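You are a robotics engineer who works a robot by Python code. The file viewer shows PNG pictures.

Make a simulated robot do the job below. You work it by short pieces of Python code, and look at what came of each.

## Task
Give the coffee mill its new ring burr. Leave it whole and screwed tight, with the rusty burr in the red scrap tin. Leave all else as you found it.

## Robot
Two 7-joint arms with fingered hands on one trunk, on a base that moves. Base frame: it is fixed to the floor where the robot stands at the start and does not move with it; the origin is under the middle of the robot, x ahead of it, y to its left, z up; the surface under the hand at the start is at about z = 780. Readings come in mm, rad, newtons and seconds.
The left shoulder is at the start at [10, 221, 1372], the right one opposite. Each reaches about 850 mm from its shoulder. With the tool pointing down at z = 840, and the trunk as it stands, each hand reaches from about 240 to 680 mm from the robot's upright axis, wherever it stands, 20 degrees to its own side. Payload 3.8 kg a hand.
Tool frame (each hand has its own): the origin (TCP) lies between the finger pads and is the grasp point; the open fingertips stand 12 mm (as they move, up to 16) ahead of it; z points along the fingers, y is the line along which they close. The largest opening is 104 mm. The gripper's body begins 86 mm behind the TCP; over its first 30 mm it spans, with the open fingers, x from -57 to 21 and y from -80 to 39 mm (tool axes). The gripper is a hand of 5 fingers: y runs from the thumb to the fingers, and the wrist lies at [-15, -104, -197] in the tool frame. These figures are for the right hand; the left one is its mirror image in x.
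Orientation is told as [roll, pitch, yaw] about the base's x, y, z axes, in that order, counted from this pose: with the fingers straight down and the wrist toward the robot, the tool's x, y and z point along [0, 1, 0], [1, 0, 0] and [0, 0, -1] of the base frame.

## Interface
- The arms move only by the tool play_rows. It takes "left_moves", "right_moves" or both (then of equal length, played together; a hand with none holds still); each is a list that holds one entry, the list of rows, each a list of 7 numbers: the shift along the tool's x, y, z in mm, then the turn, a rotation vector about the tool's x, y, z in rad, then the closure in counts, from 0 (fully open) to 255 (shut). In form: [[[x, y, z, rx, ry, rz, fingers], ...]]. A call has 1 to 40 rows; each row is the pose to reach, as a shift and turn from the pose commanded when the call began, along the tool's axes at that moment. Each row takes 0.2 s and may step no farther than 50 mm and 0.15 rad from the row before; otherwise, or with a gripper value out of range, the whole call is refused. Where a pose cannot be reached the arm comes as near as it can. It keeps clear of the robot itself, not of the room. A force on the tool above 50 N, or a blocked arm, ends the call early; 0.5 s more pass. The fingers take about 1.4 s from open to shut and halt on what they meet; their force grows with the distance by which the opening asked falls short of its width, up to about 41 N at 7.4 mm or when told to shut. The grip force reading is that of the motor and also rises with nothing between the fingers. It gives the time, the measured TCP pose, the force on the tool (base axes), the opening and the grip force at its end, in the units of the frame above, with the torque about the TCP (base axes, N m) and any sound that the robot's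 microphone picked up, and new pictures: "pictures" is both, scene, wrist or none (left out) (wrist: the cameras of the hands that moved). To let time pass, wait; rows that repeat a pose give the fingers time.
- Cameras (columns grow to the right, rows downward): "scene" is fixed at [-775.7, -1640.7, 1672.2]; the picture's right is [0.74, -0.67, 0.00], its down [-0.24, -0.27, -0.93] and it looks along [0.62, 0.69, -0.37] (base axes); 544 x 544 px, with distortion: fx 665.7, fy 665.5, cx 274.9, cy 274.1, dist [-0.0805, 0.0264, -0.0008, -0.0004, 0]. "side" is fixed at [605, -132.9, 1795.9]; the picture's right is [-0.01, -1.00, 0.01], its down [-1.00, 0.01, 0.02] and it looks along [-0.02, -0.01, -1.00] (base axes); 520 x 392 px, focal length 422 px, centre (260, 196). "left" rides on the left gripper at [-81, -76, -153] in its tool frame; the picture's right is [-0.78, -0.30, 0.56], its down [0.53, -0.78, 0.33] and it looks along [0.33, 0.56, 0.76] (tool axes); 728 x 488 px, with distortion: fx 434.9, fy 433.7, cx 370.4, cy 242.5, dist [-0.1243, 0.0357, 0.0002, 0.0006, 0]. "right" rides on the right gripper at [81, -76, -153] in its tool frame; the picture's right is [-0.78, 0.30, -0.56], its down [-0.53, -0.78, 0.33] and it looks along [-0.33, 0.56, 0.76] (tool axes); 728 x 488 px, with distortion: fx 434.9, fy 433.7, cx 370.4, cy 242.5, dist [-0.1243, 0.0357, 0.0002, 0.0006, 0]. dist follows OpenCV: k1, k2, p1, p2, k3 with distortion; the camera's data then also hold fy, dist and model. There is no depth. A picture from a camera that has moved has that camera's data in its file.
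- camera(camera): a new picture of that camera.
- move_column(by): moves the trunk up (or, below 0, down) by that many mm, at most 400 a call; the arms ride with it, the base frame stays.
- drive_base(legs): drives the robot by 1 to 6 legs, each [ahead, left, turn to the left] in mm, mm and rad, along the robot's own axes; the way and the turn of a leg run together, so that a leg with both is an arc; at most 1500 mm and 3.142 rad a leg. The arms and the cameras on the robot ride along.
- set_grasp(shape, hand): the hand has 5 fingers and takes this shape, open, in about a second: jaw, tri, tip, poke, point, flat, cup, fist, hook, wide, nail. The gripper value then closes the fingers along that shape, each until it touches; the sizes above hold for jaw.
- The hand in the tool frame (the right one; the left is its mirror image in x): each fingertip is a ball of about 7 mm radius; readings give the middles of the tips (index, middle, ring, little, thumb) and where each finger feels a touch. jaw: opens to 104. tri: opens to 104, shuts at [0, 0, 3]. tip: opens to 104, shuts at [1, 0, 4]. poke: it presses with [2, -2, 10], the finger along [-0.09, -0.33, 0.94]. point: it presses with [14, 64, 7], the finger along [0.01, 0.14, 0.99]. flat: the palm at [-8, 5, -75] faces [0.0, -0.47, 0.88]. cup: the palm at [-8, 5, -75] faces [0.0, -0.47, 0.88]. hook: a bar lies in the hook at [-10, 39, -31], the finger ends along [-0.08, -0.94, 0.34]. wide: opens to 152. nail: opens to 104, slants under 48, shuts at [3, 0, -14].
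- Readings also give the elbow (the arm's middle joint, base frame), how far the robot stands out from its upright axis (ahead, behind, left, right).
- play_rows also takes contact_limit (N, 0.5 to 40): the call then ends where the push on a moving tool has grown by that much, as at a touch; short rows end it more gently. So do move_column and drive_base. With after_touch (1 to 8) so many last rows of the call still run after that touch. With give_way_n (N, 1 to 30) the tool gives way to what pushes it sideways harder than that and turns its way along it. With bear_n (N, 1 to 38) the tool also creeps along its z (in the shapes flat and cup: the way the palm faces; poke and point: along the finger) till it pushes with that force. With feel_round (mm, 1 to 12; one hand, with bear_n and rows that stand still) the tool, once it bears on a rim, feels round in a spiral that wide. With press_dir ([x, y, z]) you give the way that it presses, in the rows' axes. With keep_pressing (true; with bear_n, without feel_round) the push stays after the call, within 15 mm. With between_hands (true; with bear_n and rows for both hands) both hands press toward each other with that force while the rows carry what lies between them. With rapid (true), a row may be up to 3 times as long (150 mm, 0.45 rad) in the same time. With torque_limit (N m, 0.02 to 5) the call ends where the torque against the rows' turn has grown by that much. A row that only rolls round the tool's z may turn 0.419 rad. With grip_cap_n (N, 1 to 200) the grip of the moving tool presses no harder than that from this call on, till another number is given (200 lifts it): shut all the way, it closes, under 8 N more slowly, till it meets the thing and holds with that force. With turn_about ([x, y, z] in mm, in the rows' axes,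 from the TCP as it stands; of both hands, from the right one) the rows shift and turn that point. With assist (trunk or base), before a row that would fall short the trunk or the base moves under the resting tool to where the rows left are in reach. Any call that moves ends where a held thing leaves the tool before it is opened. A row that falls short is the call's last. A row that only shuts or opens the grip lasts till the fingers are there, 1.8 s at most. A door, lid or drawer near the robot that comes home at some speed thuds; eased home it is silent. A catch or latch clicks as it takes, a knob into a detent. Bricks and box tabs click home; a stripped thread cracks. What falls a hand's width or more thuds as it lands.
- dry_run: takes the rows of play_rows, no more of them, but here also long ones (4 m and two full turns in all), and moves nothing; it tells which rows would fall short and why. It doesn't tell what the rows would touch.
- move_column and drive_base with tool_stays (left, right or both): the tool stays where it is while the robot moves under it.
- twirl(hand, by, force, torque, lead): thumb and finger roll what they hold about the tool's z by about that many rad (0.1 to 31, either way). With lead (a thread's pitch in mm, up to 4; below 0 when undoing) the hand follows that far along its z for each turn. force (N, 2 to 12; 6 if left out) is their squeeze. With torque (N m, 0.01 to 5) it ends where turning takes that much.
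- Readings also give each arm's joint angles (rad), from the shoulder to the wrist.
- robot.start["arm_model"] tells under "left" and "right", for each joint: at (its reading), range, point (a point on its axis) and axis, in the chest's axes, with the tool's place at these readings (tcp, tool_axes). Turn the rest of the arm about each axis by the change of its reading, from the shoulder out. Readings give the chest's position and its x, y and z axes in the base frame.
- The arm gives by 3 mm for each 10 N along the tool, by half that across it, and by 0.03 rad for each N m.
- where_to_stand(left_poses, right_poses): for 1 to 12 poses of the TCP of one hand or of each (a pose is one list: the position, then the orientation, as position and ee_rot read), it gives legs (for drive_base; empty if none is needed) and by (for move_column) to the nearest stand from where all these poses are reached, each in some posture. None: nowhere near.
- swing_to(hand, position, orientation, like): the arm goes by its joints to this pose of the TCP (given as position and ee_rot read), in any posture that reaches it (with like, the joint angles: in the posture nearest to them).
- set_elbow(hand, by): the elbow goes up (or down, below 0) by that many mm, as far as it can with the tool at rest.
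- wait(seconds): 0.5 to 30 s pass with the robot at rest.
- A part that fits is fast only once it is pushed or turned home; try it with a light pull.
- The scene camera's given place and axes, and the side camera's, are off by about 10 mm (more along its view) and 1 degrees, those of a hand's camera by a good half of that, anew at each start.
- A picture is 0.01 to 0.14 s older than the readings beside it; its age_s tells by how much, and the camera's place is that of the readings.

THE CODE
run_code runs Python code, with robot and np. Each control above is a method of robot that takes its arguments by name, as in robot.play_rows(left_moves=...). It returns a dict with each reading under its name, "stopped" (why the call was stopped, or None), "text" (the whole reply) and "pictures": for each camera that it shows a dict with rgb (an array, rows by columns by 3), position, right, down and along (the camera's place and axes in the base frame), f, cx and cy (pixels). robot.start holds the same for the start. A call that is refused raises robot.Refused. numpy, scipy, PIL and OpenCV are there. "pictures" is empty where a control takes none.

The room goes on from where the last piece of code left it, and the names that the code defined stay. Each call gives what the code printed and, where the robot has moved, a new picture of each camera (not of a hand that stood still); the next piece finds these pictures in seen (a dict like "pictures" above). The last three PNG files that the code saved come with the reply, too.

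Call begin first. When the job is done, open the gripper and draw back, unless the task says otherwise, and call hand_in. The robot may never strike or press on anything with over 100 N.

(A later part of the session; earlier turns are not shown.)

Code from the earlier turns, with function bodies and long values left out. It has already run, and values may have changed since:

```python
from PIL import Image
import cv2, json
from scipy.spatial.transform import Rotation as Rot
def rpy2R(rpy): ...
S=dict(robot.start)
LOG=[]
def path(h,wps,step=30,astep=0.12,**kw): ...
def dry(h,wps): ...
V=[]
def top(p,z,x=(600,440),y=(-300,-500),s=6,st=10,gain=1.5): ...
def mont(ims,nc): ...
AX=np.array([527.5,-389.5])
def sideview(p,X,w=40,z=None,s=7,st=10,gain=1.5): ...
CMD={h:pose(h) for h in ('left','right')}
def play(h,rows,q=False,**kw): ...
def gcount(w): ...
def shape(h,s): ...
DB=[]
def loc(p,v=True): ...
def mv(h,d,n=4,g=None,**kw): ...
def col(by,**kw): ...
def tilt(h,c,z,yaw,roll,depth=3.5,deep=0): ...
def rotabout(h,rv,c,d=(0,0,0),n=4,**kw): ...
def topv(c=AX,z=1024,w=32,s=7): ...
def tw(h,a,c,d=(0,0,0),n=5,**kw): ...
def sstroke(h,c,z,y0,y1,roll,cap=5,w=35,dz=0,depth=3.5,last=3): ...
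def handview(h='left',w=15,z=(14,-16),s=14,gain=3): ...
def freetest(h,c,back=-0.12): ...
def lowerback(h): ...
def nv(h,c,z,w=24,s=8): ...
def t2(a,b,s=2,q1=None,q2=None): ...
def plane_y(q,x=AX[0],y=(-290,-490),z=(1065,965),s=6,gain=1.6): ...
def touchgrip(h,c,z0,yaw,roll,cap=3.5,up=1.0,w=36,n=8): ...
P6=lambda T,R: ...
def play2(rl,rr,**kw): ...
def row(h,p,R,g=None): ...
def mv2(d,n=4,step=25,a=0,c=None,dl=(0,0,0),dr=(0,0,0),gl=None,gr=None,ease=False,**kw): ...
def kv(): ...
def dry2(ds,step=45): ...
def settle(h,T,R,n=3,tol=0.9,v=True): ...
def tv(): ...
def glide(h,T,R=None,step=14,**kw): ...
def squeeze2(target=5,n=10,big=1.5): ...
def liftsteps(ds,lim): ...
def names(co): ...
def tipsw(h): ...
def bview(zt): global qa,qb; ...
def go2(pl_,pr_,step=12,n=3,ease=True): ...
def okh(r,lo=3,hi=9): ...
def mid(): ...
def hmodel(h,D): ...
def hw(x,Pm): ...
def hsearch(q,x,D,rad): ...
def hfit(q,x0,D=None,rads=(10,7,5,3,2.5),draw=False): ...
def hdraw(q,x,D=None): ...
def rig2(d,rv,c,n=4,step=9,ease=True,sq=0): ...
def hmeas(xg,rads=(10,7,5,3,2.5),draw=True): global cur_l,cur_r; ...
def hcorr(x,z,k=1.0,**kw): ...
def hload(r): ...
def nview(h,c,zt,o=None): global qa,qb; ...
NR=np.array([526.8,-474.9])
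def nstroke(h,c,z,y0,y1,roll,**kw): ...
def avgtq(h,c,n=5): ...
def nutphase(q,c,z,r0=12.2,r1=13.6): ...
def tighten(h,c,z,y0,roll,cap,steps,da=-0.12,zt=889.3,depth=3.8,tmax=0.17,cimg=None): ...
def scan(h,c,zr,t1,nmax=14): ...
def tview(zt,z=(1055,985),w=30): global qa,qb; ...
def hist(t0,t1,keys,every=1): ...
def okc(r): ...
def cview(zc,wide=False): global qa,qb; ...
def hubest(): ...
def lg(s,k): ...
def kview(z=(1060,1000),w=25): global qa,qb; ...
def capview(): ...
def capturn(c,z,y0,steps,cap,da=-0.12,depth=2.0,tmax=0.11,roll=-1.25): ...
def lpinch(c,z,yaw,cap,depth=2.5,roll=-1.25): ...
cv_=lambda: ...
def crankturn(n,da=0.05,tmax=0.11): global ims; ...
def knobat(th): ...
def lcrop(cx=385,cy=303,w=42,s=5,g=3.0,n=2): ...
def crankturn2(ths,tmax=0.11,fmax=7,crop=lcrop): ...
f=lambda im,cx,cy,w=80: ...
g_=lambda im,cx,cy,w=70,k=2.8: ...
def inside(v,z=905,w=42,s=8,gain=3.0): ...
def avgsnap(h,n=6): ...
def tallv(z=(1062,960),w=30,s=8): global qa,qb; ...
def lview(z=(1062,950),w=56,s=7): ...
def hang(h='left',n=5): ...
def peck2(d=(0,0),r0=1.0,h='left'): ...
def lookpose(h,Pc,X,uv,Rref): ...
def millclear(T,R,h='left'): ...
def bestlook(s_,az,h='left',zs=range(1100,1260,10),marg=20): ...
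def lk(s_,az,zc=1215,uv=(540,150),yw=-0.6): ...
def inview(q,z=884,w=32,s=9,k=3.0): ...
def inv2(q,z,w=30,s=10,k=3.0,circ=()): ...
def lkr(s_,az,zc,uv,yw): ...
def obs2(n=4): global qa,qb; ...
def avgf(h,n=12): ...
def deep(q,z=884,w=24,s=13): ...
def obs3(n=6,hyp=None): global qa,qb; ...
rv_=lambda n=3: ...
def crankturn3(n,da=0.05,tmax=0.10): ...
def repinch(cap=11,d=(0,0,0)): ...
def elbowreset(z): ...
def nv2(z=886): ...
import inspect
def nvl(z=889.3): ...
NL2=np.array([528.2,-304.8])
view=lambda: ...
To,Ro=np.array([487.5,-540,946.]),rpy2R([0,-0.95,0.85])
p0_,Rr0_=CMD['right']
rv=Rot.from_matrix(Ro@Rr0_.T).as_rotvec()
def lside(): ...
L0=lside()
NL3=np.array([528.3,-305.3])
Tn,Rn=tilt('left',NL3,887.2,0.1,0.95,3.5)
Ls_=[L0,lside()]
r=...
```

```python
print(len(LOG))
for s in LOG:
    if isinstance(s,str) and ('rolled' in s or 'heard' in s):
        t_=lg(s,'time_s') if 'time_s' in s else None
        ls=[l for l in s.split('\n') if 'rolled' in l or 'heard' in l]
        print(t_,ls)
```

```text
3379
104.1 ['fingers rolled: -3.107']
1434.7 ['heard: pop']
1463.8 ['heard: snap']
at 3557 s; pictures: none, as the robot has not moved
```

```python
rows_=[]
for s in LOG:
    if isinstance(s,str) and 'time_s' in s:
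        t_=lg(s,'time_s')
        for h_,c_ in (('right',NR),('left',NL2),('right',AX),('left',AX)):
            try:
                p_=np.array(lg(s,h_+'_position')); 
                if np.hypot(*(p_[:2]-np.array(c_[:2])))<9 and lg(s,h_+'_touch') and t_<1500:
                    F_=lg(s,h_+'_ft_force'); M_=lg(s,h_+'_moment'); r_=(p_[:2]-np.array(c_[:2]))/1000
                    rows_.append((t_,h_,p_[2],lg(s,h_+'_ee_rot')[2],round(M_[2]+r_[0]*F_[1]-r_[1]*F_[0],3),lg(s,h_+'_grip_force')))
            except Exception as e: pass
print(len(rows_))
last=None;cnt=0
for x in rows_:
    key=(x[1],x[2]>950)
    if key!=last: cnt=0; print('--')
    last=key; cnt+=1
    if cnt<=22 or abs(x[4])>0.1: print(x)
```

```text
1)
(769.0, 'left', np.float64(1026.7), -1.442, np.float64(0.023), 9.5)
(769.9, 'left', np.float64(1026.7), -1.442, np.float64(0.025), 9.1)
(771.6, 'left', np.float64(1028.2), -1.442, np.float64(0.036), 9.2)
(775.1, 'left', np.float64(1025.1), -1.44, np.float64(-0.157), 9.4)
(778.3, 'left', np.float64(1025.4), -1.442, np.float64(0.031), 8.8)
(781.2, 'left', np.float64(1025.5), -1.443, np.float64(0.049), 9.2)
(782.4, 'left', np.float64(1025.9), -1.443, np.float64(0.012), 8.7)
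(784.1, 'left', np.float64(1026.8), -1.443, np.float64(-0.008), 0.0)
(785.3, 'left', np.float64(1027.0), -1.443, np.float64(-0.034), 0.2)
(788.4, 'left', np.float64(1027.0), -1.443, np.float64(0.011), 0.1)
(815.8, 'left', np.float64(1040.5), -1.594, np.float64(0.014), 3.6)
(816.7, 'left', np.float64(1040.9), -1.594, np.float64(0.037), 3.7)
(817.6, 'left', np.float64(1041.7), -1.594, np.float64(0.035), 3.3)
--
(897.6, 'right', np.float64(1047.8), -0.002, np.float64(-0.009), 0.1)
--
(897.6, 'left', np.float64(1026.4), -1.45, np.float64(-0.042), 6.4)
(898.7, 'left', np.float64(1025.0), -1.344, np.float64(-0.031), 6.0)
(904.4, 'left', np.float64(1026.1), -2.3, np.float64(-0.019), 4.8)
(906.5, 'left', np.float64(1025.0), -1.332, np.float64(-0.036), 5.1)
(911.2, 'left', np.float64(1025.8), -2.3, np.float64(0.008), 4.6)
(913.4, 'left', np.float64(1026.2), -1.329, np.float64(-0.01), 5.1)
(918.7, 'left', np.float64(1024.8), -2.299, np.float64(-0.007), 5.1)
(921.0, 'left', np.float64(1024.8), -1.334, np.float64(0.009), 5.0)
(926.1, 'left', np.float64(1025.9), -2.3, np.float64(0.022), 4.7)
(928.9, 'left', np.float64(1026.8), -1.328, np.float64(0.0), 5.0)
(933.9, 'left', np.float64(1025.0), -2.302, np.float64(0.029), 5.8)
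(936.2, 'left', np.float64(1025.4), -1.329, np.float64(-0.023), 5.4)
(941.1, 'left', np.float64(1026.9), -2.297, np.float64(-0.006), 4.5)
--
(943.3, 'right', np.float64(1047.7), -0.002, np.float64(-0.015), 0.0)
--
(943.3, 'left', np.float64(1026.3), -1.331, np.float64(-0.04), 5.2)
(948.9, 'left', np.float64(1024.8), -2.101, np.float64(-0.023), 5.2)
(949.8, 'left', np.float64(1027.2), -2.099, np.float64(-0.01), 5.2)
(950.7, 'left', np.float64(1029.3), -2.099, np.float64(-0.02), 5.0)
(951.6, 'left', np.float64(1029.8), -2.001, np.float64(-0.039), 5.1)
(952.5, 'left', np.float64(1029.8), -1.902, np.float64(-0.022), 5.4)
(953.4, 'left', np.float64(1030.0), -1.801, np.float64(-0.006), 5.0)
(954.3, 'left', np.float64(1030.5), -1.702, np.float64(-0.007), 4.9)
(955.2, 'left', np.float64(1030.6), -1.6, np.float64(-0.004), 4.9)
(956.1, 'left', np.float64(1030.8), -1.503, np.float64(-0.032), 4.4)
(957.0, 'left', np.float64(1030.7), -1.399, np.float64(0.006), 5.5)
(958.1, 'left', np.float64(1029.2), -1.399, np.float64(-0.023), 5.2)
--
(958.9, 'right', np.float64(1047.8), -0.002, np.float64(0.015), 0.0)
--
(958.9, 'left', np.float64(1028.1), -1.399, np.float64(-0.047), 5.0)
(963.6, 'left', np.float64(1026.1), -2.297, np.float64(0.024), 4.7)
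(965.8, 'left', np.float64(1025.9), -1.33, np.float64(-0.048), 4.8)
(970.8, 'left', np.float64(1026.9), -2.298, np.float64(-0.033), 4.6)
--
(973.0, 'right', np.float64(1047.7), -0.002, np.float64(-0.012), 0.2)
--
(973.0, 'left', np.float64(1026.1), -1.334, np.float64(0.014), 4.4)
(977.9, 'left', np.float64(1025.7), -2.295, np.float64(-0.042), 4.0)
(981.2, 'left', np.float64(1026.3), -1.332, np.float64(-0.018), 4.2)
(986.5, 'left', np.float64(1027.0), -2.298, np.float64(-0.046), 4.3)
(988.6, 'left', np.float64(1026.9), -1.331, np.float64(-0.01), 4.5)
(993.7, 'left', np.float64(1025.5), -2.302, np.float64(-0.001), 4.6)
--
(995.8, 'right', np.float64(1048.0), -0.002, np.float64(-0.025), 0.0)
--
(995.8, 'left', np.float64(1027.2), -1.327, np.float64(-0.026), 4.9)
(1000.8, 'left', np.float64(1027.7), -2.299, np.float64(0.001), 4.7)
(1002.9, 'left', np.float64(1026.2), -1.335, np.float64(-0.033), 4.0)
(1007.9, 'left', np.float64(1026.3), -2.304, np.float64(-0.016), 4.3)
(1010.0, 'left', np.float64(1027.0), -1.332, np.float64(-0.019), 4.9)
(1015.1, 'left', np.float64(1027.6), -2.3, np.float64(0.012), 3.8)
--
(1017.2, 'right', np.float64(1047.8), -0.002, np.float64(-0.025), 0.1)
--
(1017.2, 'left', np.float64(1027.2), -1.329, np.float64(-0.011), 3.7)
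(1022.3, 'left', np.float64(1027.6), -2.298, np.float64(0.036), 4.0)
(1025.0, 'left', np.float64(1026.6), -1.332, np.float64(0.006), 4.1)
(1030.3, 'left', np.float64(1029.0), -2.299, np.float64(-0.006), 3.9)
(1032.4, 'left', np.float64(1027.5), -1.332, np.float64(-0.044), 4.6)
(1037.2, 'left', np.float64(1027.9), -2.299, np.float64(-0.004), 4.3)
(1039.4, 'left', np.float64(1027.7), -1.333, np.float64(0.002), 4.1)
(1040.2, 'left', np.float64(1028.1), -1.448, np.float64(-0.035), 3.6)
(1041.1, 'left', np.float64(1029.1), -1.448, np.float64(-0.033), 4.1)
(1042.0, 'left', np.float64(1029.6), -1.448, np.float64(0.03), 4.3)
(1042.8, 'left', np.float64(1028.1), -1.448, np.float64(0.029), 4.1)
(1047.5, 'left', np.float64(1028.0), -2.3, np.float64(0.043), 4.0)
(1049.6, 'left', np.float64(1028.8), -1.331, np.float64(-0.07), 4.1)
(1054.3, 'left', np.float64(1027.4), -2.3, np.float64(0.007), 4.0)
(1056.5, 'left', np.float64(1027.6), -1.329, np.float64(0.024), 4.3)
(1061.4, 'left', np.float64(1028.6), -2.303, np.float64(0.012), 3.7)
(1064.4, 'left', np.float64(1027.0), -1.33, np.float64(-0.012), 3.9)
(1065.0, 'left', np.float64(1027.5), -1.448, np.float64(0.006), 4.0)
(1065.6, 'left', np.float64(1030.4), -1.45, np.float64(0.012), 4.4)
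(1066.5, 'left', np.float64(1031.4), -1.448, np.float64(0.044), 3.6)
(1067.2, 'left', np.float64(1034.8), -1.45, np.float64(0.035), 4.0)
(1067.9, 'left', np.float64(1038.4), -1.448, np.float64(0.002), 4.3)
--
(1094.5, 'left', np.float64(889.1), -0.301, np.float64(-0.008), 0.0)
(1094.8, 'left', np.float64(889.0), -0.299, np.float64(-0.021), 0.0)
(1096.4, 'left', np.float64(888.9), -0.298, np.float64(-0.001), 3.1)
(1097.7, 'left', np.float64(889.1), -0.22, np.float64(-0.038), 2.9)
(1099.1, 'left', np.float64(889.2), -0.139, np.float64(-0.109), 2.4)
(1100.6, 'left', np.float64(888.9), -0.058, np.float64(-0.03), 2.5)
(1101.9, 'left', np.float64(889.3), 0.019, np.float64(-0.01), 3.2)
(1103.2, 'left', np.float64(888.4), 0.103, np.float64(-0.019), 2.8)
(1104.7, 'left', np.float64(889.0), 0.179, np.float64(-0.009), 3.0)
(1106.2, 'left', np.float64(889.1), 0.18, np.float64(0.018), 0.0)
(1107.6, 'left', np.float64(888.4), -0.304, np.float64(0.001), 4.1)
(1108.3, 'left', np.float64(888.3), -0.301, np.float64(0.009), 4.4)
(1110.6, 'left', np.float64(889.0), 0.814, np.float64(-0.028), 3.7)
(1112.1, 'left', np.float64(888.8), 0.814, np.float64(-0.011), 0.1)
(1114.4, 'left', np.float64(890.0), -0.296, np.float64(0.028), 0.1)
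(1115.1, 'left', np.float64(889.8), -0.296, np.float64(0.013), 0.0)
(1117.4, 'left', np.float64(888.7), 0.819, np.float64(-0.037), 3.4)
(1119.0, 'left', np.float64(889.8), 0.823, np.float64(-0.031), 0.1)
(1121.6, 'left', np.float64(889.2), -0.294, np.float64(0.009), 0.2)
(1122.7, 'left', np.float64(889.3), -0.294, np.float64(0.002), 3.6)
(1125.6, 'left', np.float64(888.6), 0.819, np.float64(-0.03), 3.7)
(1127.2, 'left', np.float64(889.4), 0.819, np.float64(-0.049), 0.1)
--
(1363.6, 'right', np.float64(1023.8), -0.004, np.float64(-0.032), 5.0)
(1367.4, 'right', np.float64(1027.4), -0.004, np.float64(-0.002), 4.6)
(1369.9, 'right', np.float64(1030.5), -0.005, np.float64(0.01), 3.9)
(1376.5, 'right', np.float64(1016.8), 0.056, np.float64(-0.009), 0.1)
(1377.2, 'right', np.float64(1016.4), 0.056, np.float64(0.019), 0.0)
--
(1421.4, 'left', np.float64(1014.3), 0.0, np.float64(0.012), 3.9)
(1422.3, 'left', np.float64(1014.5), 0.0, np.float64(0.016), 3.9)
(1423.7, 'left', np.float64(1014.5), 0.0, np.float64(0.004), 4.0)
--
(1434.7, 'right', np.float64(1015.3), 0.02, np.float64(0.141), 5.0)
(1436.3, 'right', np.float64(1016.4), 0.015, np.float64(-0.02), 4.7)
(1437.5, 'right', np.float64(1016.8), 0.017, np.float64(-0.027), 4.3)
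(1438.5, 'right', np.float64(1016.3), 0.017, np.float64(-0.013), 4.5)
at 3557 s; pictures: none, as the robot has not moved
```

```python
print('tq %.3f'%avgtq('left',NL2))
r=mv('left',[0,0,0.5],g=gcount(35),n=4); print(r.get('left_touch'))
Ls_.append(lside())
p,R=CMD['left']
glide('left',p+[0,4,16],R,step=6,contact_limit=5)
glide('left',p+[-6,45,45],R,step=10)
glide('left',p+[-15,95,75],R,step=14)
Ls_.append(lside())
Image.fromarray(mont([x[150:480] for x in [Ls_[0]]+Ls_[-3:]],2)).save('/tmp/b.png')
```

```text
tq 0.170
  d [0.  0.  0.5] p [528.3, -301.5, 890.1] Fm [-0.19, 0.06, 0.16] M [0.01, -0.03, 0.01] gap 34.4 0.1 
None
  p [527.7, -297.1, 906.8] Fm [-0.26, 0.38, 0.52] gap 34.4 
  p [522.1, -257.7, 934.1] Fm [0.15, -0.07, 0.39] gap 34.4 
  p [514.9, -207.1, 965.2] Fm [0.11, 0.04, -0.07] gap 34.4
at 3565 s; pictures: scene, left, side, b.png
```

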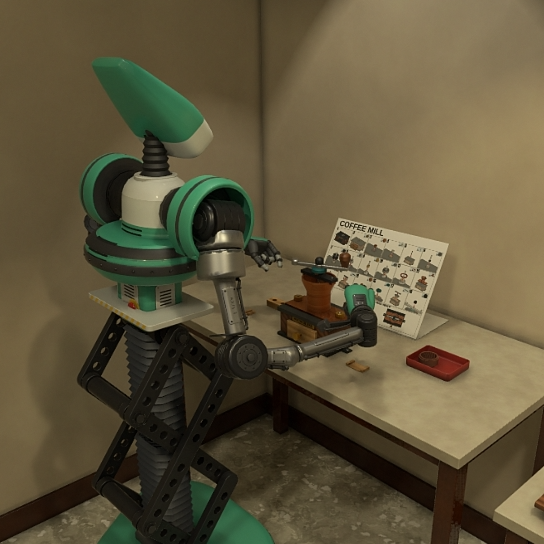

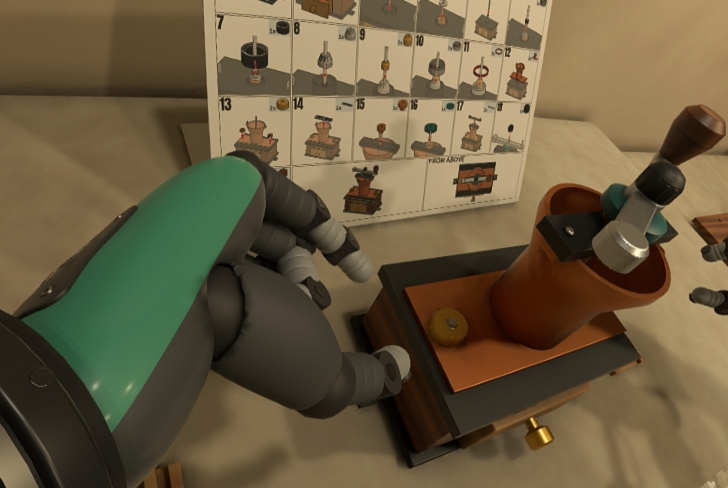

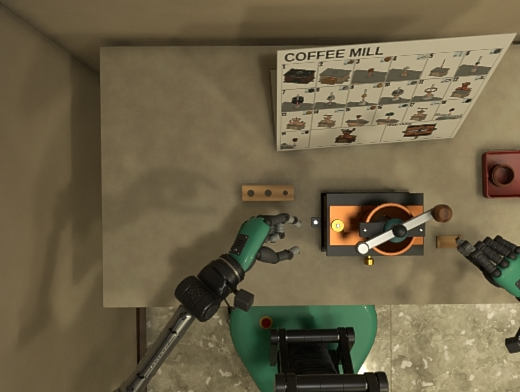

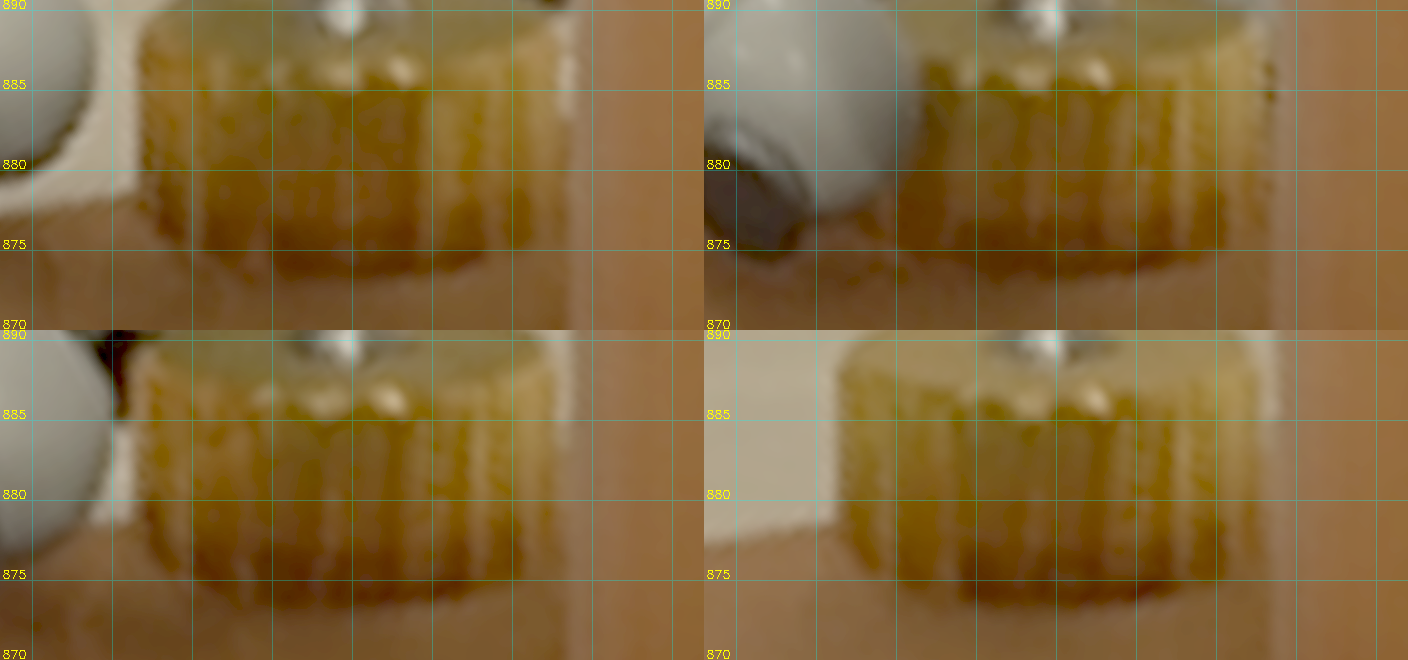

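```python
glide('right',[485,-575,975],CMD['right'][1])
col(112)
print(S['right_position'],S['left_position'],S['right_elbow'])
kn_=knobat(0.5); Tk,Rk_=tilt('right',kn_,1100,0.5,0.4); print(Tk)
dry('right',[(np.array([500,-560,1110.]),Rk_),(Tk,Rk_),tilt('right',kn_,1044,0.5,0.4),tilt('right',knobat(0),1044,0,0.4)])
```

```text
p [485.6, -575.3, 975.6] Fm [0.34, -0.36, -0.18] gap 36.5 
[-442.0, 15.0] [19.6, -297.8, 1373.6] None
[486.1, -575.7, 1086.2] [513.2, -207.1, 1075.2] [55.4, -602.7, 1089.4]
[ 564.25 -457.08 1103.22]
every row is in reach
right fingertips at the last pose, as now bent (base frame): [[551.0, -465.0, 1045.0], [522.0, -493.0, 1089.0], [519.0, -511.0, 1091.0], [518.0, -524.0, 1092.0], [500.0, -465.0, 1046.0]]
at 3568 s; pictures: scene, right, left, side
```

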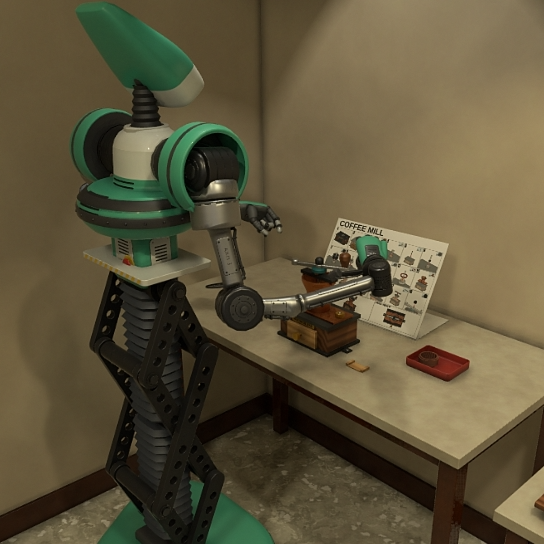

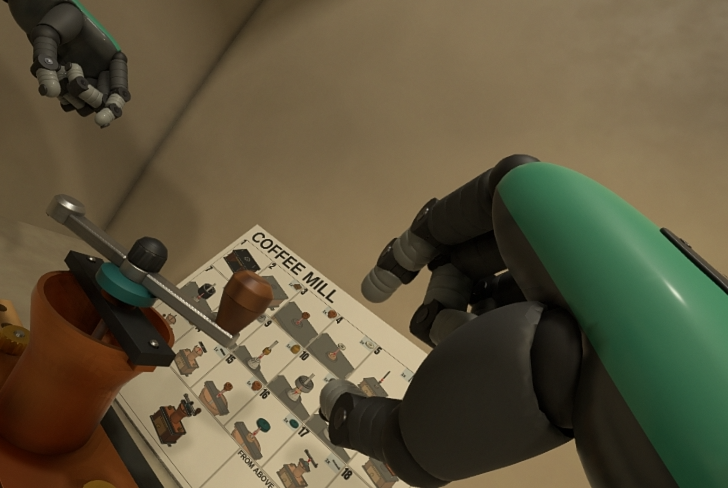

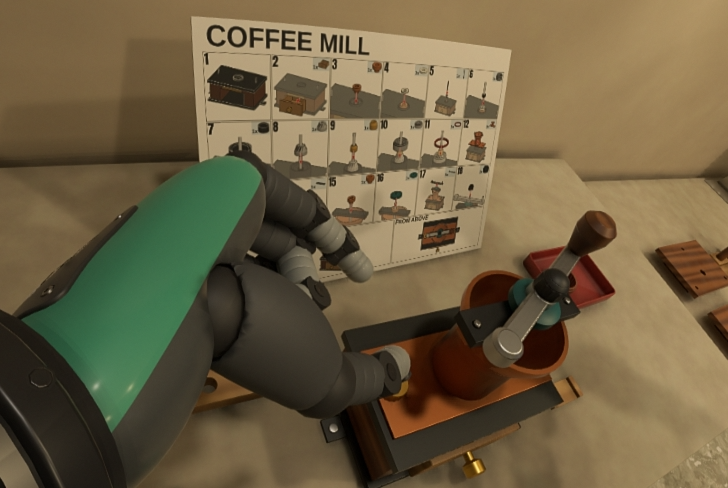

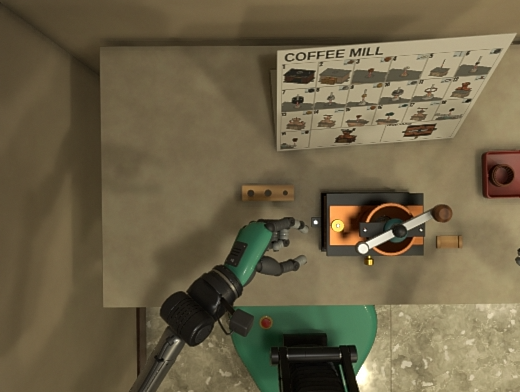

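```python
glide('right',[500,-565,1112],Rk_)
shape('right','tri')
play('right',[[0,0,0,0,0,0,gcount(50)]]*4,q=True)
glide('right',Tk,Rk_)
q=loc(avgsnap('right',2),v=True); q2=loc(avgsnap('left',2),v=True)
Image.fromarray(np.hstack([top(q,1049,(kn_[0]+35,kn_[0]-35),(kn_[1]+35,kn_[1]-35),9,st=5,gain=1.5),sideview(q2,[kn_[0],kn_[1],1040],35,z=(1075,1005),s=9,st=5,gain=1.5)])).save('/tmp/a.png'); print(tipsw('right').round(1))
```

```text
p [498.8, -565.0, 1113.1] Fm [0.01, 0.32, -0.46] gap 36.4 
  p [564.8, -456.8, 1104.6] Fm [-0.34, -0.09, -0.23] gap 50.5 
right n 2455 E [-0.99 -0.63  0.37] rot [ 0.22  0.02 -1.3 ] tcp [ 565.79 -456.17 1104.23]
left n 2544 E [ 0.49 -1.39  1.24] rot [-0.36  2.37 -0.61] tcp [ 514.31 -205.81 1075.76]
[[ 588.3 -433.4 1104.2]
 [ 596.6 -448.1 1097.1]
 [ 579.5 -499.6 1146.5]
 [ 585.7 -510.8 1146.9]
 [ 535.4 -471.3 1101.4]]
at 3577 s; pictures: scene, right, side, a.png
```

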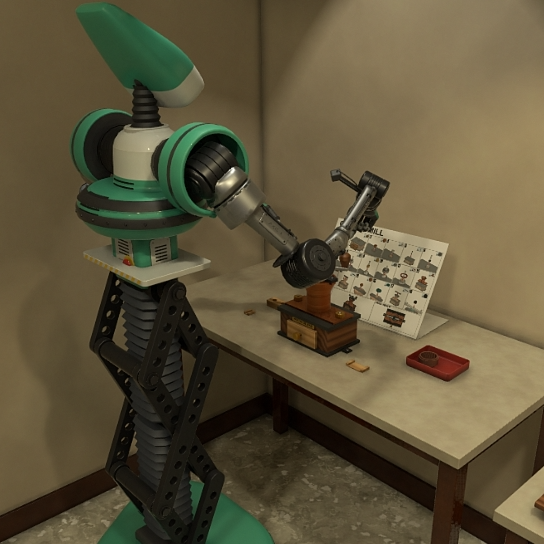

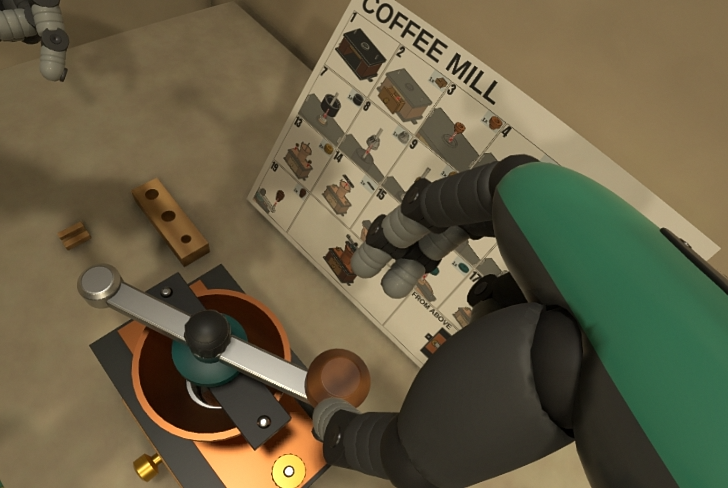

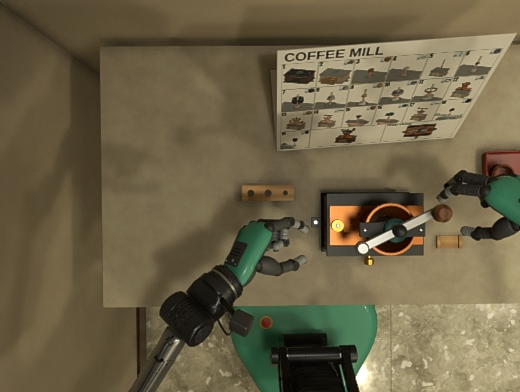

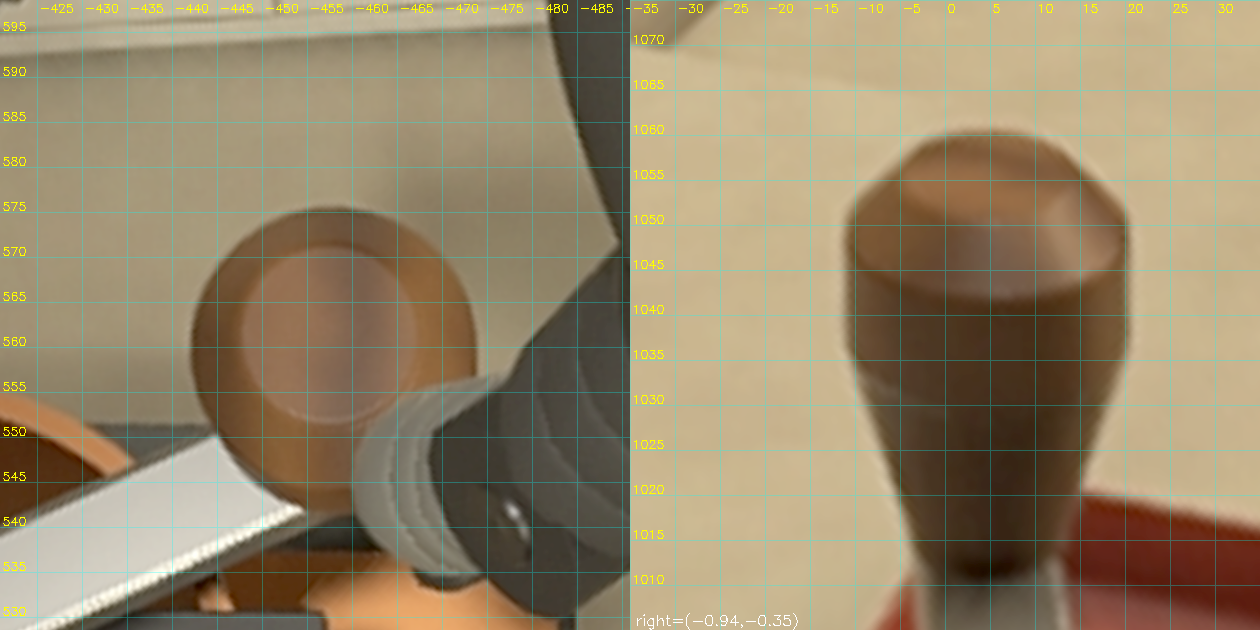

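```python
th_=0.446; kn_=knobat(th_)+[-0.8,-1.0]
glide('right',*tilt('right',kn_,1068,th_,0.4),step=10)
glide('right',*tilt('right',kn_,1044,th_,0.4),step=6,contact_limit=3)
r=mv('right',[0,0,0],g=gcount(39),grip_cap_n=4,n=5); print(r.get('right_touch'))
q=loc(avgsnap('right',2),v=True)
Image.fromarray(top(q,1047,(kn_[0]+40,kn_[0]-40),(kn_[1]+35,kn_[1]-35),8,st=5,gain=1.5)).save('/tmp/a.png'); print(tipsw('right').round(1))
```

```text
p [558.9, -460.0, 1072.6] Fm [-0.28, -0.04, -0.13] gap 50.5 
  p [558.7, -460.5, 1046.5] Fm [0.15, -0.32, 0.48] gap 50.5 
  d [0 0 0] p [558.7, -460.5, 1046.6] Fm [0.05, -0.24, -0.16] M [0.01, -0.01, 0.04] gap 38.5 0.1 
None
right n 2144 E [ 0.21  0.77 -0.71] rot [ 0.23  1.02 -1.36] tcp [ 558.49 -461.27 1047.31]
[[ 580.5 -440.9 1046.1]
 [ 586.3 -455.  1039.5]
 [ 571.7 -503.5 1087.2]
 [ 577.  -515.3 1089.1]
 [ 533.5 -471.8 1044.2]]
at 3582 s; pictures: scene, right, side, a.png
```

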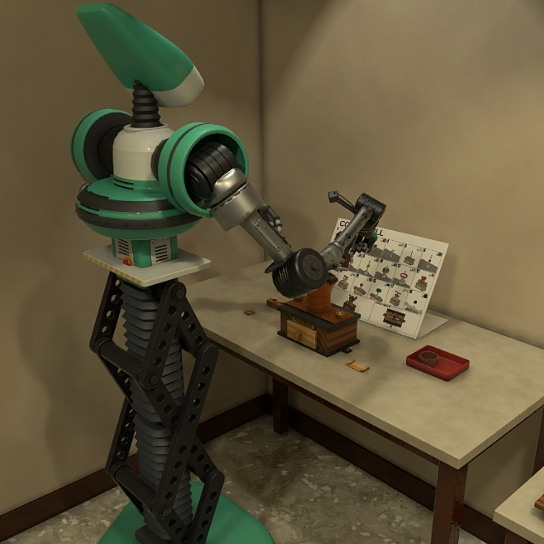

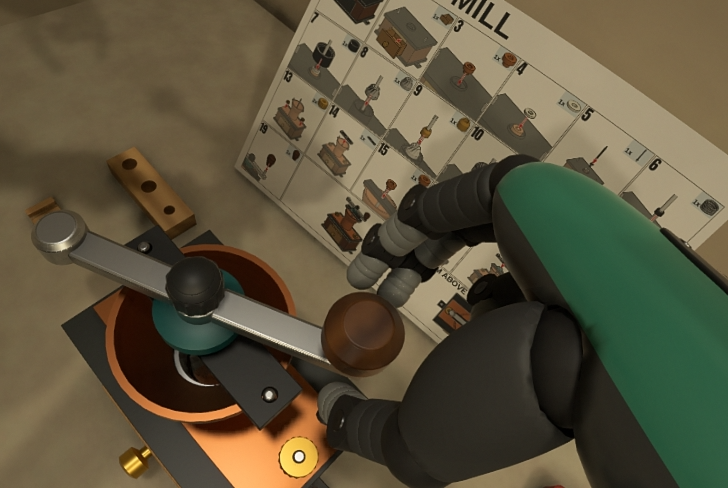

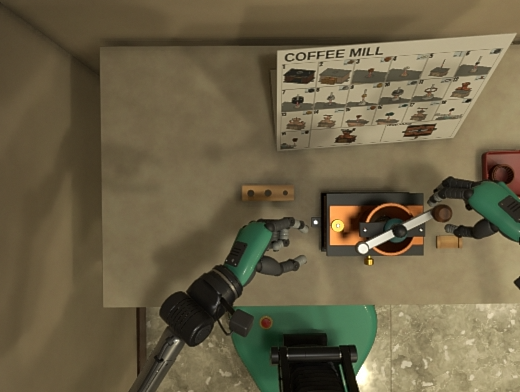

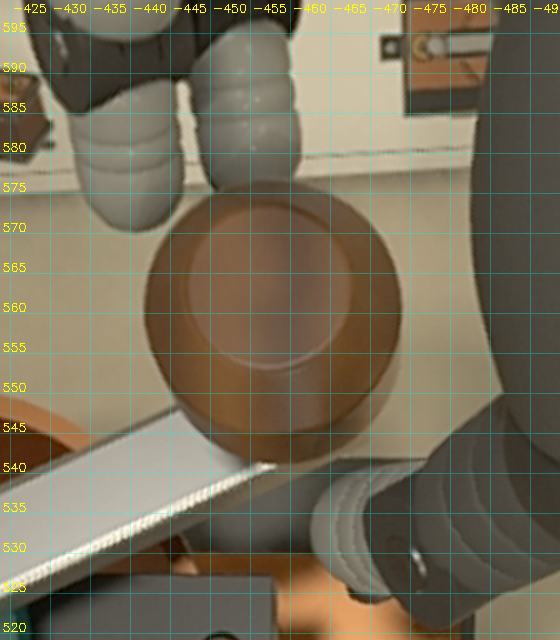

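```python
for i in range(4):
    r=rotabout('right',[0,0,-0.12],[527.2,-390.3,1044],n=3,contact_limit=5)
    print(r.get('right_touch'))
    if r['stopped'] or np.linalg.norm(r.get('right_mean force'))>4: break
q=loc(avgsnap('right',2),v=True)
Image.fromarray(top(q,1047,(527+40,527-40),(-465+35,-465-35),8,st=5,gain=1.5)).save('/tmp/a.png')
```

```text
p [550.4, -462.4, 1048.2] [0.405, -0.005, 0.323] Fm [0.04, -0.44, 0.43] gap 38.6 
None
  p [541.8, -465.3, 1047.5] [0.399, 0.002, 0.203] Fm [0.12, -0.48, 0.07] gap 38.6 
None
  p [532.2, -466.2, 1047.6] [0.401, 0.003, 0.084] Fm [-0.23, -0.13, 0.23] gap 38.6 
None
  p [523.6, -466.3, 1045.9] [0.402, 0.003, -0.033] Fm [0.23, -0.34, 0.21] gap 38.9 
None
right n 2444 E [-0.92  1.23 -0.44] rot [-0.31 -0.36 -0.68] tcp [ 524.52 -467.53 1046.34]
at 3587 s; pictures: scene, right, side, a.png
```

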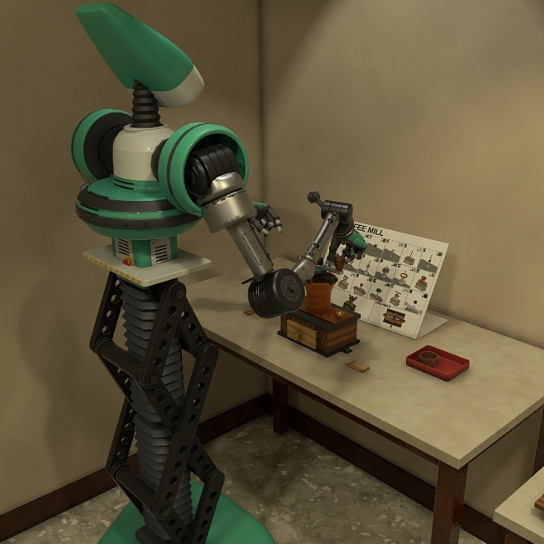

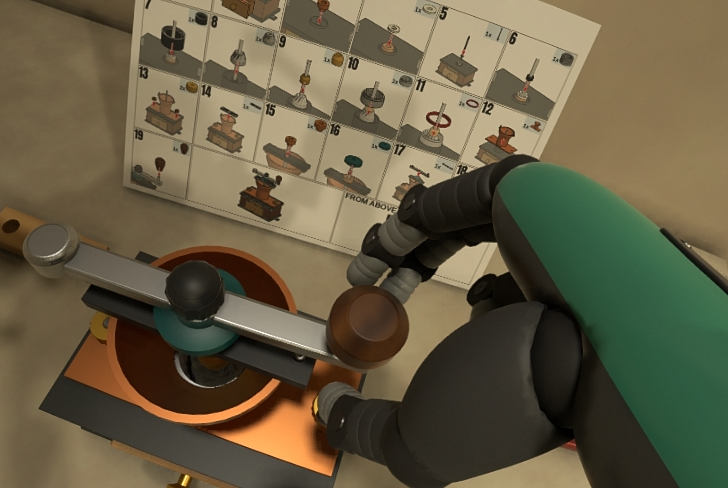

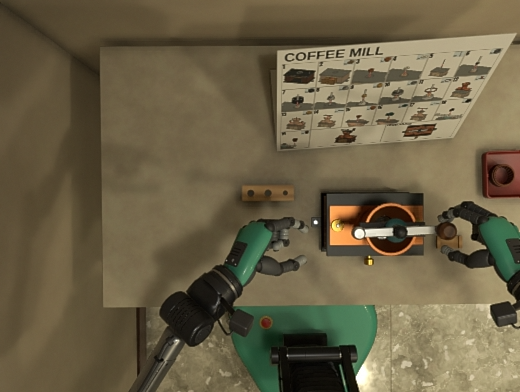

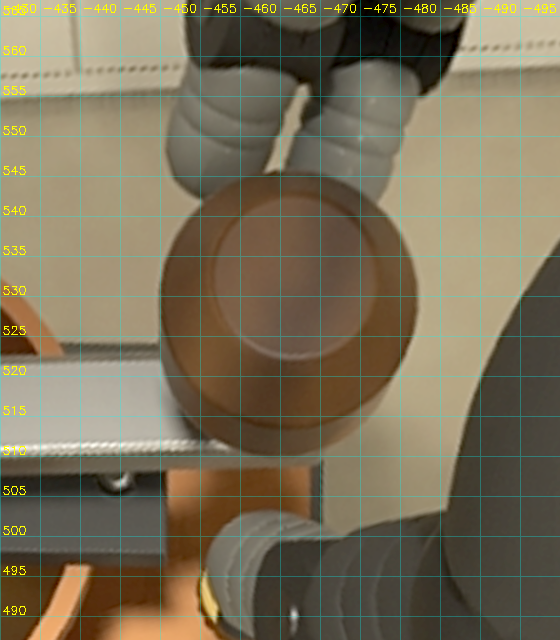

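```python
r=rotabout('right',[0,0,-0.03],[527.2,-390.3,1044],n=3,contact_limit=5)
r=mv('right',[3,0,0],g=gcount(54),grip_cap_n=4,n=5)
p,R=CMD['right']
glide('right',p+[0,0,30],R,step=7,contact_limit=3)
glide('right',p+[-5,-20,65],R,step=12)
glide('right',[480,-600,1125],R,step=14)
a0_=robot.start['pictures']['side']['rgb']; b0_=robot.camera(camera='side')['pictures']['side']['rgb']
cr_=lambda x: cv2.resize(np.ascontiguousarray(x[130:300,220:520]).astype(np.uint8),None,fx=4,fy=4,interpolation=cv2.INTER_CUBIC)
Image.fromarray(np.vstack([cr_(a0_),cr_(b0_)])).save('/tmp/a.png')
```

```text
p [521.3, -466.0, 1046.8] [0.401, 0.001, -0.063] Fm [0.22, -0.16, -0.01] gap 38.9 
  d [3 0 0] p [524.1, -466.4, 1047.3] Fm [0.06, 0.03, -0.01] M [0.0, -0.02, -0.02] gap 53.8 0.0 
  p [524.3, -466.3, 1076.5] Fm [-0.4, 0.31, 0.17] gap 53.8 
  p [520.3, -486.5, 1112.5] Fm [-0.07, -0.12, 0.54] gap 53.8 
  p [478.5, -599.1, 1125.3] Fm [-0.32, 0.22, 0.24] gap 53.8
at 3594 s; pictures: scene, right, side, a.png
```

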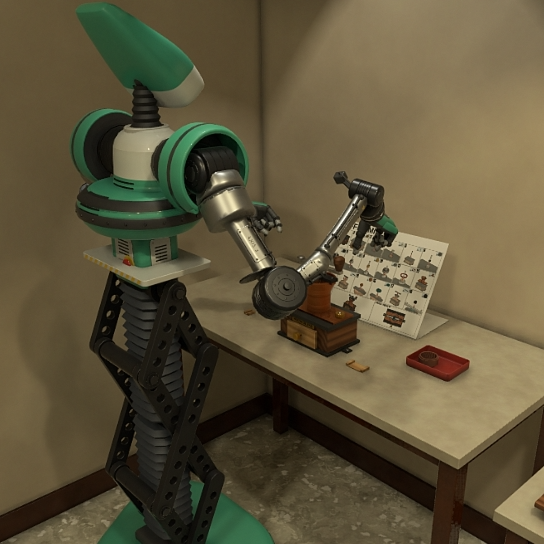

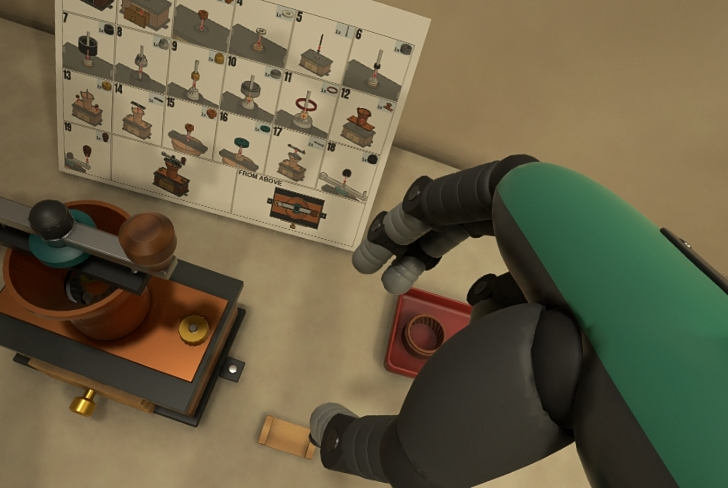

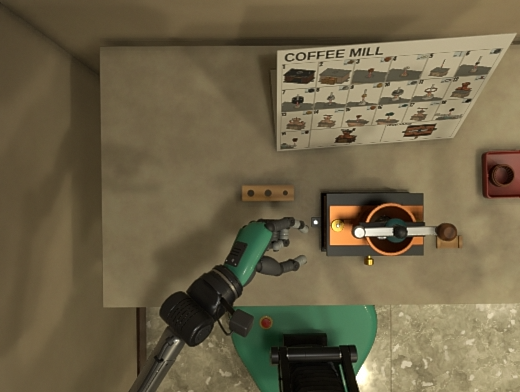

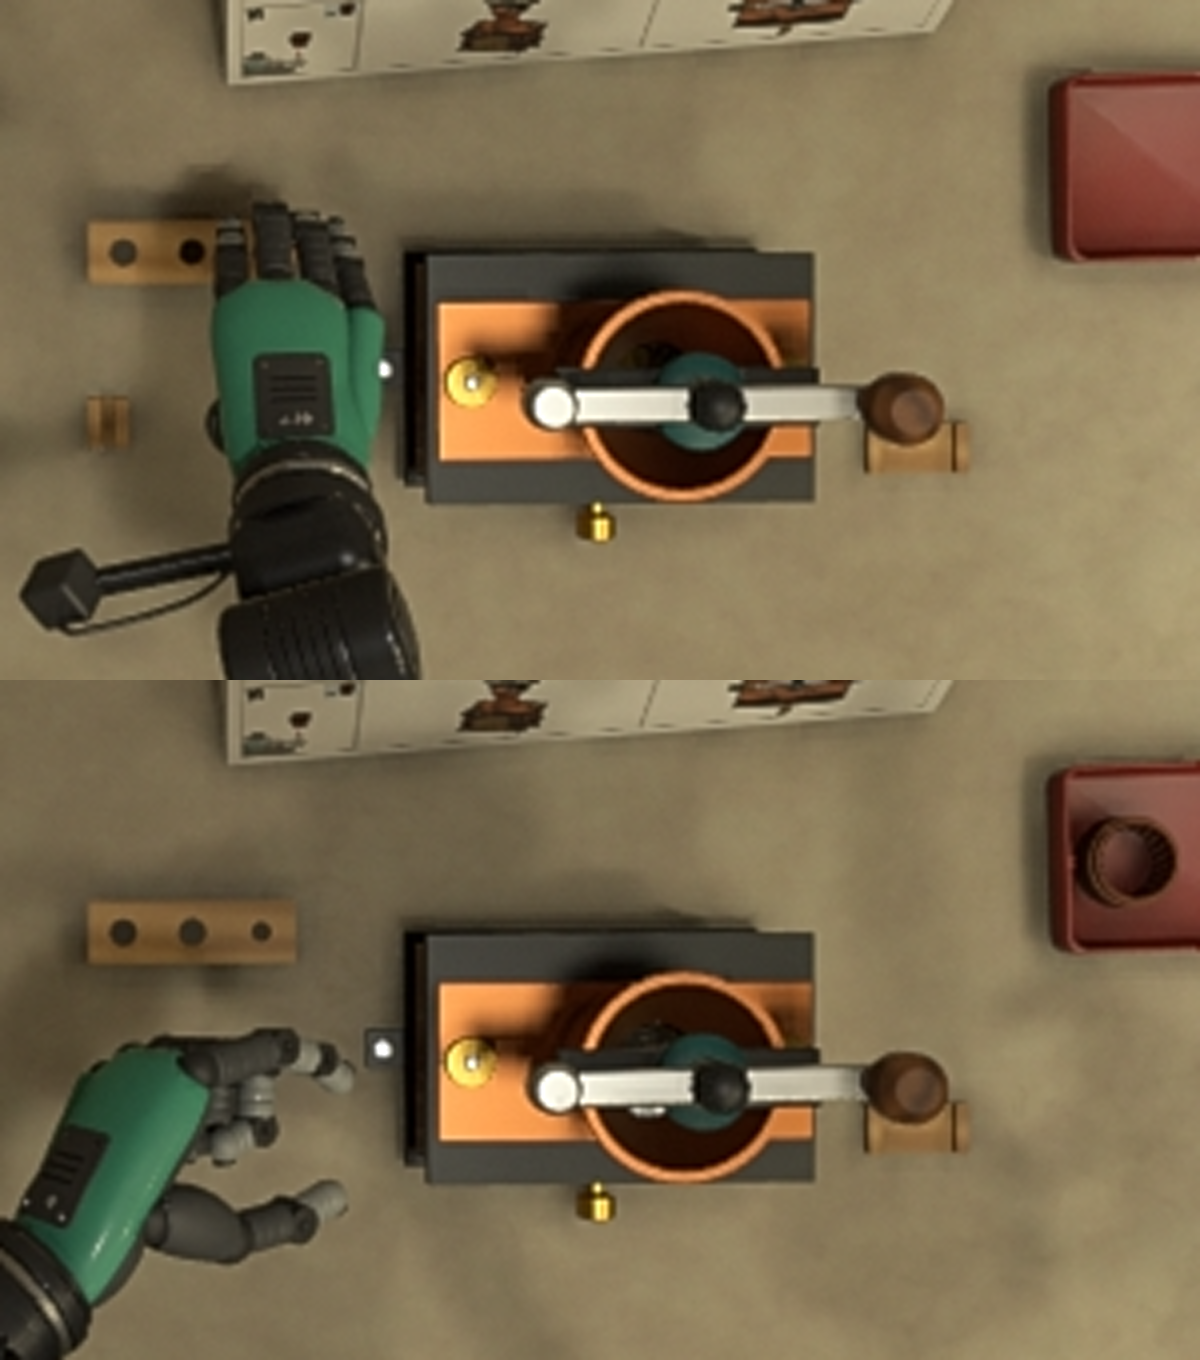

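```python
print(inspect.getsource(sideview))
print(type(V), len(V) if hasattr(V,'__len__') else None, type(DB), len(DB))
if isinstance(V,dict): print(list(V.keys())[:60])
Tv,Rv_=np.array([420,-250,1075.]),rpy2R([0,-1.1,-0.55])
p0_,R0l_=CMD['left']; rv=Rot.from_matrix(Rv_@R0l_.T).as_rotvec()
print([round(millclear(p0_+(Tv-p0_)*s_,Rot.from_rotvec(rv*s_).as_matrix()@R0l_,'left'),1) for s_ in np.linspace(0,1,6)])
print('cam',Tv+Rv_@np.array([-81,-76,-153]),Rv_@np.array([0.33,0.56,0.76]))
dry('left',[(Tv,Rv_)])
```

```text
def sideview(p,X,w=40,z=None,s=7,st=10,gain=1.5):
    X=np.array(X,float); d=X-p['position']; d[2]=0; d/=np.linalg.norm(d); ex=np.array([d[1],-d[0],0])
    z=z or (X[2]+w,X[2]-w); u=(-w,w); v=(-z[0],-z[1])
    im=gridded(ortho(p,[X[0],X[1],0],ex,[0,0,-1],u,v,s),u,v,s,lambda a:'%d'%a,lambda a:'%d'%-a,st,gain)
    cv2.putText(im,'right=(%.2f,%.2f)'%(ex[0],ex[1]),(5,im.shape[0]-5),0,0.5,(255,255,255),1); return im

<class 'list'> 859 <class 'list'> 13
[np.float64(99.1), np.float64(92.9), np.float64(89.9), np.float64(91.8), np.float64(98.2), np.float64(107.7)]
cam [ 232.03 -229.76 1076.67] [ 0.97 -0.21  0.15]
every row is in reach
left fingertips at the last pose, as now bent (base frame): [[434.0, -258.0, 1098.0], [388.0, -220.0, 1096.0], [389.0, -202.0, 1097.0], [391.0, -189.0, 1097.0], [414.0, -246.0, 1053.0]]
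at 3594 s; pictures: scene, side
```

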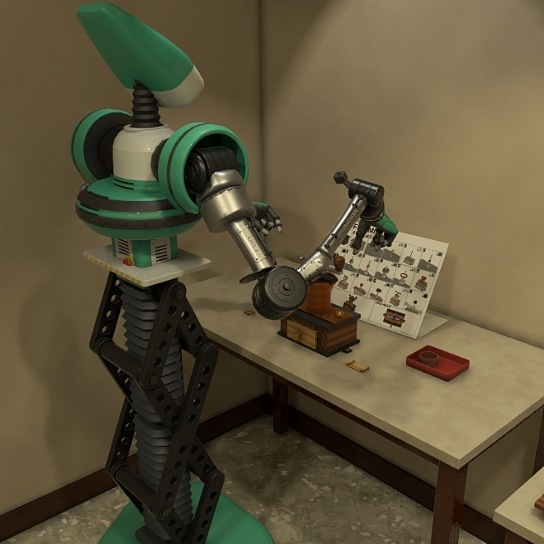

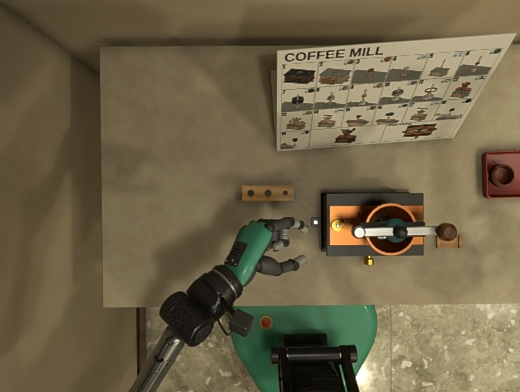

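```python
print([k for k in V[0].keys()])
ims=[];idx=[]
for i,v_ in enumerate(V[:70]):
    if v_['rgb'].shape[1]!=728: continue
    d_=np.array([527.5,-389.5,1000])-np.array(v_['position']); dist_=np.linalg.norm(d_); ca=d_@np.array(v_['along'])/dist_
    print(i,v_.get('cam',v_.get('h','')),np.round(v_['position']),round(dist_),round(ca,2))
    if ca>0.7 and dist_<420 and len(idx)<20:
        im_=cv2.resize(v_['rgb'].astype(np.uint8),(364,244)).copy(); cv2.putText(im_,str(i),(5,20),0,0.7,(0,255,255),2); ims.append(im_); idx.append(i)
Image.fromarray(mont(ims,4)).save('/tmp/a.png')
```

```text
['position', 'right', 'down', 'along', 'f', 'cx', 'cy', 'fy', 'dist', 'model', 'age_s', 'rgb', 'h', 'tag', 'tp', 'tR']
0 right [ 341. -393. 1208.] 279 0.73
1 right [ 313. -311. 1121.] 259 0.92
2 right [ 281. -297. 1021.] 264 0.92
3 right [ 352. -200. 1210.] 333 0.92
4 right [ 411. -330. 1254.] 285 0.93
5 right [ 395. -388. 1244.] 278 0.93
6 right [ 332. -546. 1231.] 341 0.92
7 right [ 276. -594. 1226.] 395 0.92
8 right [ 328. -294. 1222.] 313 0.95
9 left [ 415. -240. 1200.] 274 0.61
10 left [ 481.  -82. 1213.] 377 0.67
11 left [ 424. -106. 1156.] 340 0.59
12 left [ 414. -392. 1202.] 232 0.67
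13 left [ 494.  -99. 1217.] 364 0.67
14 left [ 319. -160. 1067.] 318 0.93
15 right [ 453. -307. 1212.] 239 0.96
16 left [ 319. -160. 1067.] 318 0.93
17 right [ 453. -307. 1178.] 210 0.98
18 left [ 319. -160. 1067.] 318 0.93
19 right [ 418. -417. 1193.] 223 0.98
20 right [ 419. -409. 1202.] 230 0.97
21 left [ 319. -160. 1067.] 318 0.93
22 left [ 319. -160. 1066.] 317 0.93
23 right [ 464. -306. 1180.] 208 0.97
24 left [ 318. -159. 1067.] 318 0.93
25 right [ 419. -414. 1179.] 211 0.98
26 left [ 320. -160. 1065.] 317 0.93
27 right [ 421. -375. 1180.] 210 0.97
28 right [ 418. -374. 1229.] 254 0.96
29 left [ 320. -158. 1067.] 318 0.93
30 right [ 487. -429. 1239.] 246 0.88
31 left [ 319. -158. 1066.] 319 0.93
32 right [ 492. -431. 1200.] 208 0.89
33 right [ 450. -380. 1201.] 216 0.92
34 left [ 450. -201. 1180.] 272 0.94
35 right [ 424. -393. 1263.] 283 0.94
36 left [ 447. -229. 1166.] 244 0.96
37 right [ 435. -326. 1201.] 230 0.97
38 left [ 448. -181. 1208.] 305 0.93
39 right [ 410. -456. 1273.] 305 0.87
40 left [ 387. -310. 1163.] 229 0.96
41 left [ 457. -242. 1162.] 231 0.96
42 right [ 436. -324. 1208.] 236 0.97
43 left [ 457. -242. 1163.] 231 0.96
44 right [ 450. -308. 1178.] 210 0.98
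45 left [ 456. -241. 1162.] 231 0.96
46 right [ 425. -349. 1187.] 217 0.97
47 right [ 435. -494. 1054.] 149 0.71
48 right [ 433. -492. 1054.] 149 0.7
49 right [ 434. -512. 1054.] 163 0.68
50 right [ 464. -532. 1054.] 165 0.73
51 right [ 465. -530. 1056.] 163 0.74
52 right [ 464. -528. 1053.] 161 0.74
53 right [ 464. -525. 1054.] 159 0.75
54 right [ 433. -486. 1053.] 145 0.7
55 right [ 464. -541. 1054.] 173 0.77
56 right [ 432. -486. 1054.] 146 0.71
57 right [ 434. -486. 1054.] 145 0.71
58 right [ 434. -486. 1054.] 145 0.7
59 right [ 434. -484. 1056.] 144 0.72
60 right [ 436. -484. 1055.] 143 0.71
61 left [ 241. -309.  940.] 304 0.98
62 right [ 434. -487. 1054.] 145 0.73
63 right [ 438. -494. 1055.] 148 0.73
64 right [ 440. -501. 1054.] 152 0.73
65 right [ 441. -508. 1053.] 156 0.74
66 right [ 445. -513. 1055.] 158 0.76
67 right [ 448. -519. 1054.] 161 0.76
68 right [ 451. -526. 1055.] 166 0.77
69 right [ 451. -526. 1055.] 166 0.77
at 3594 s; pictures: a.png
```

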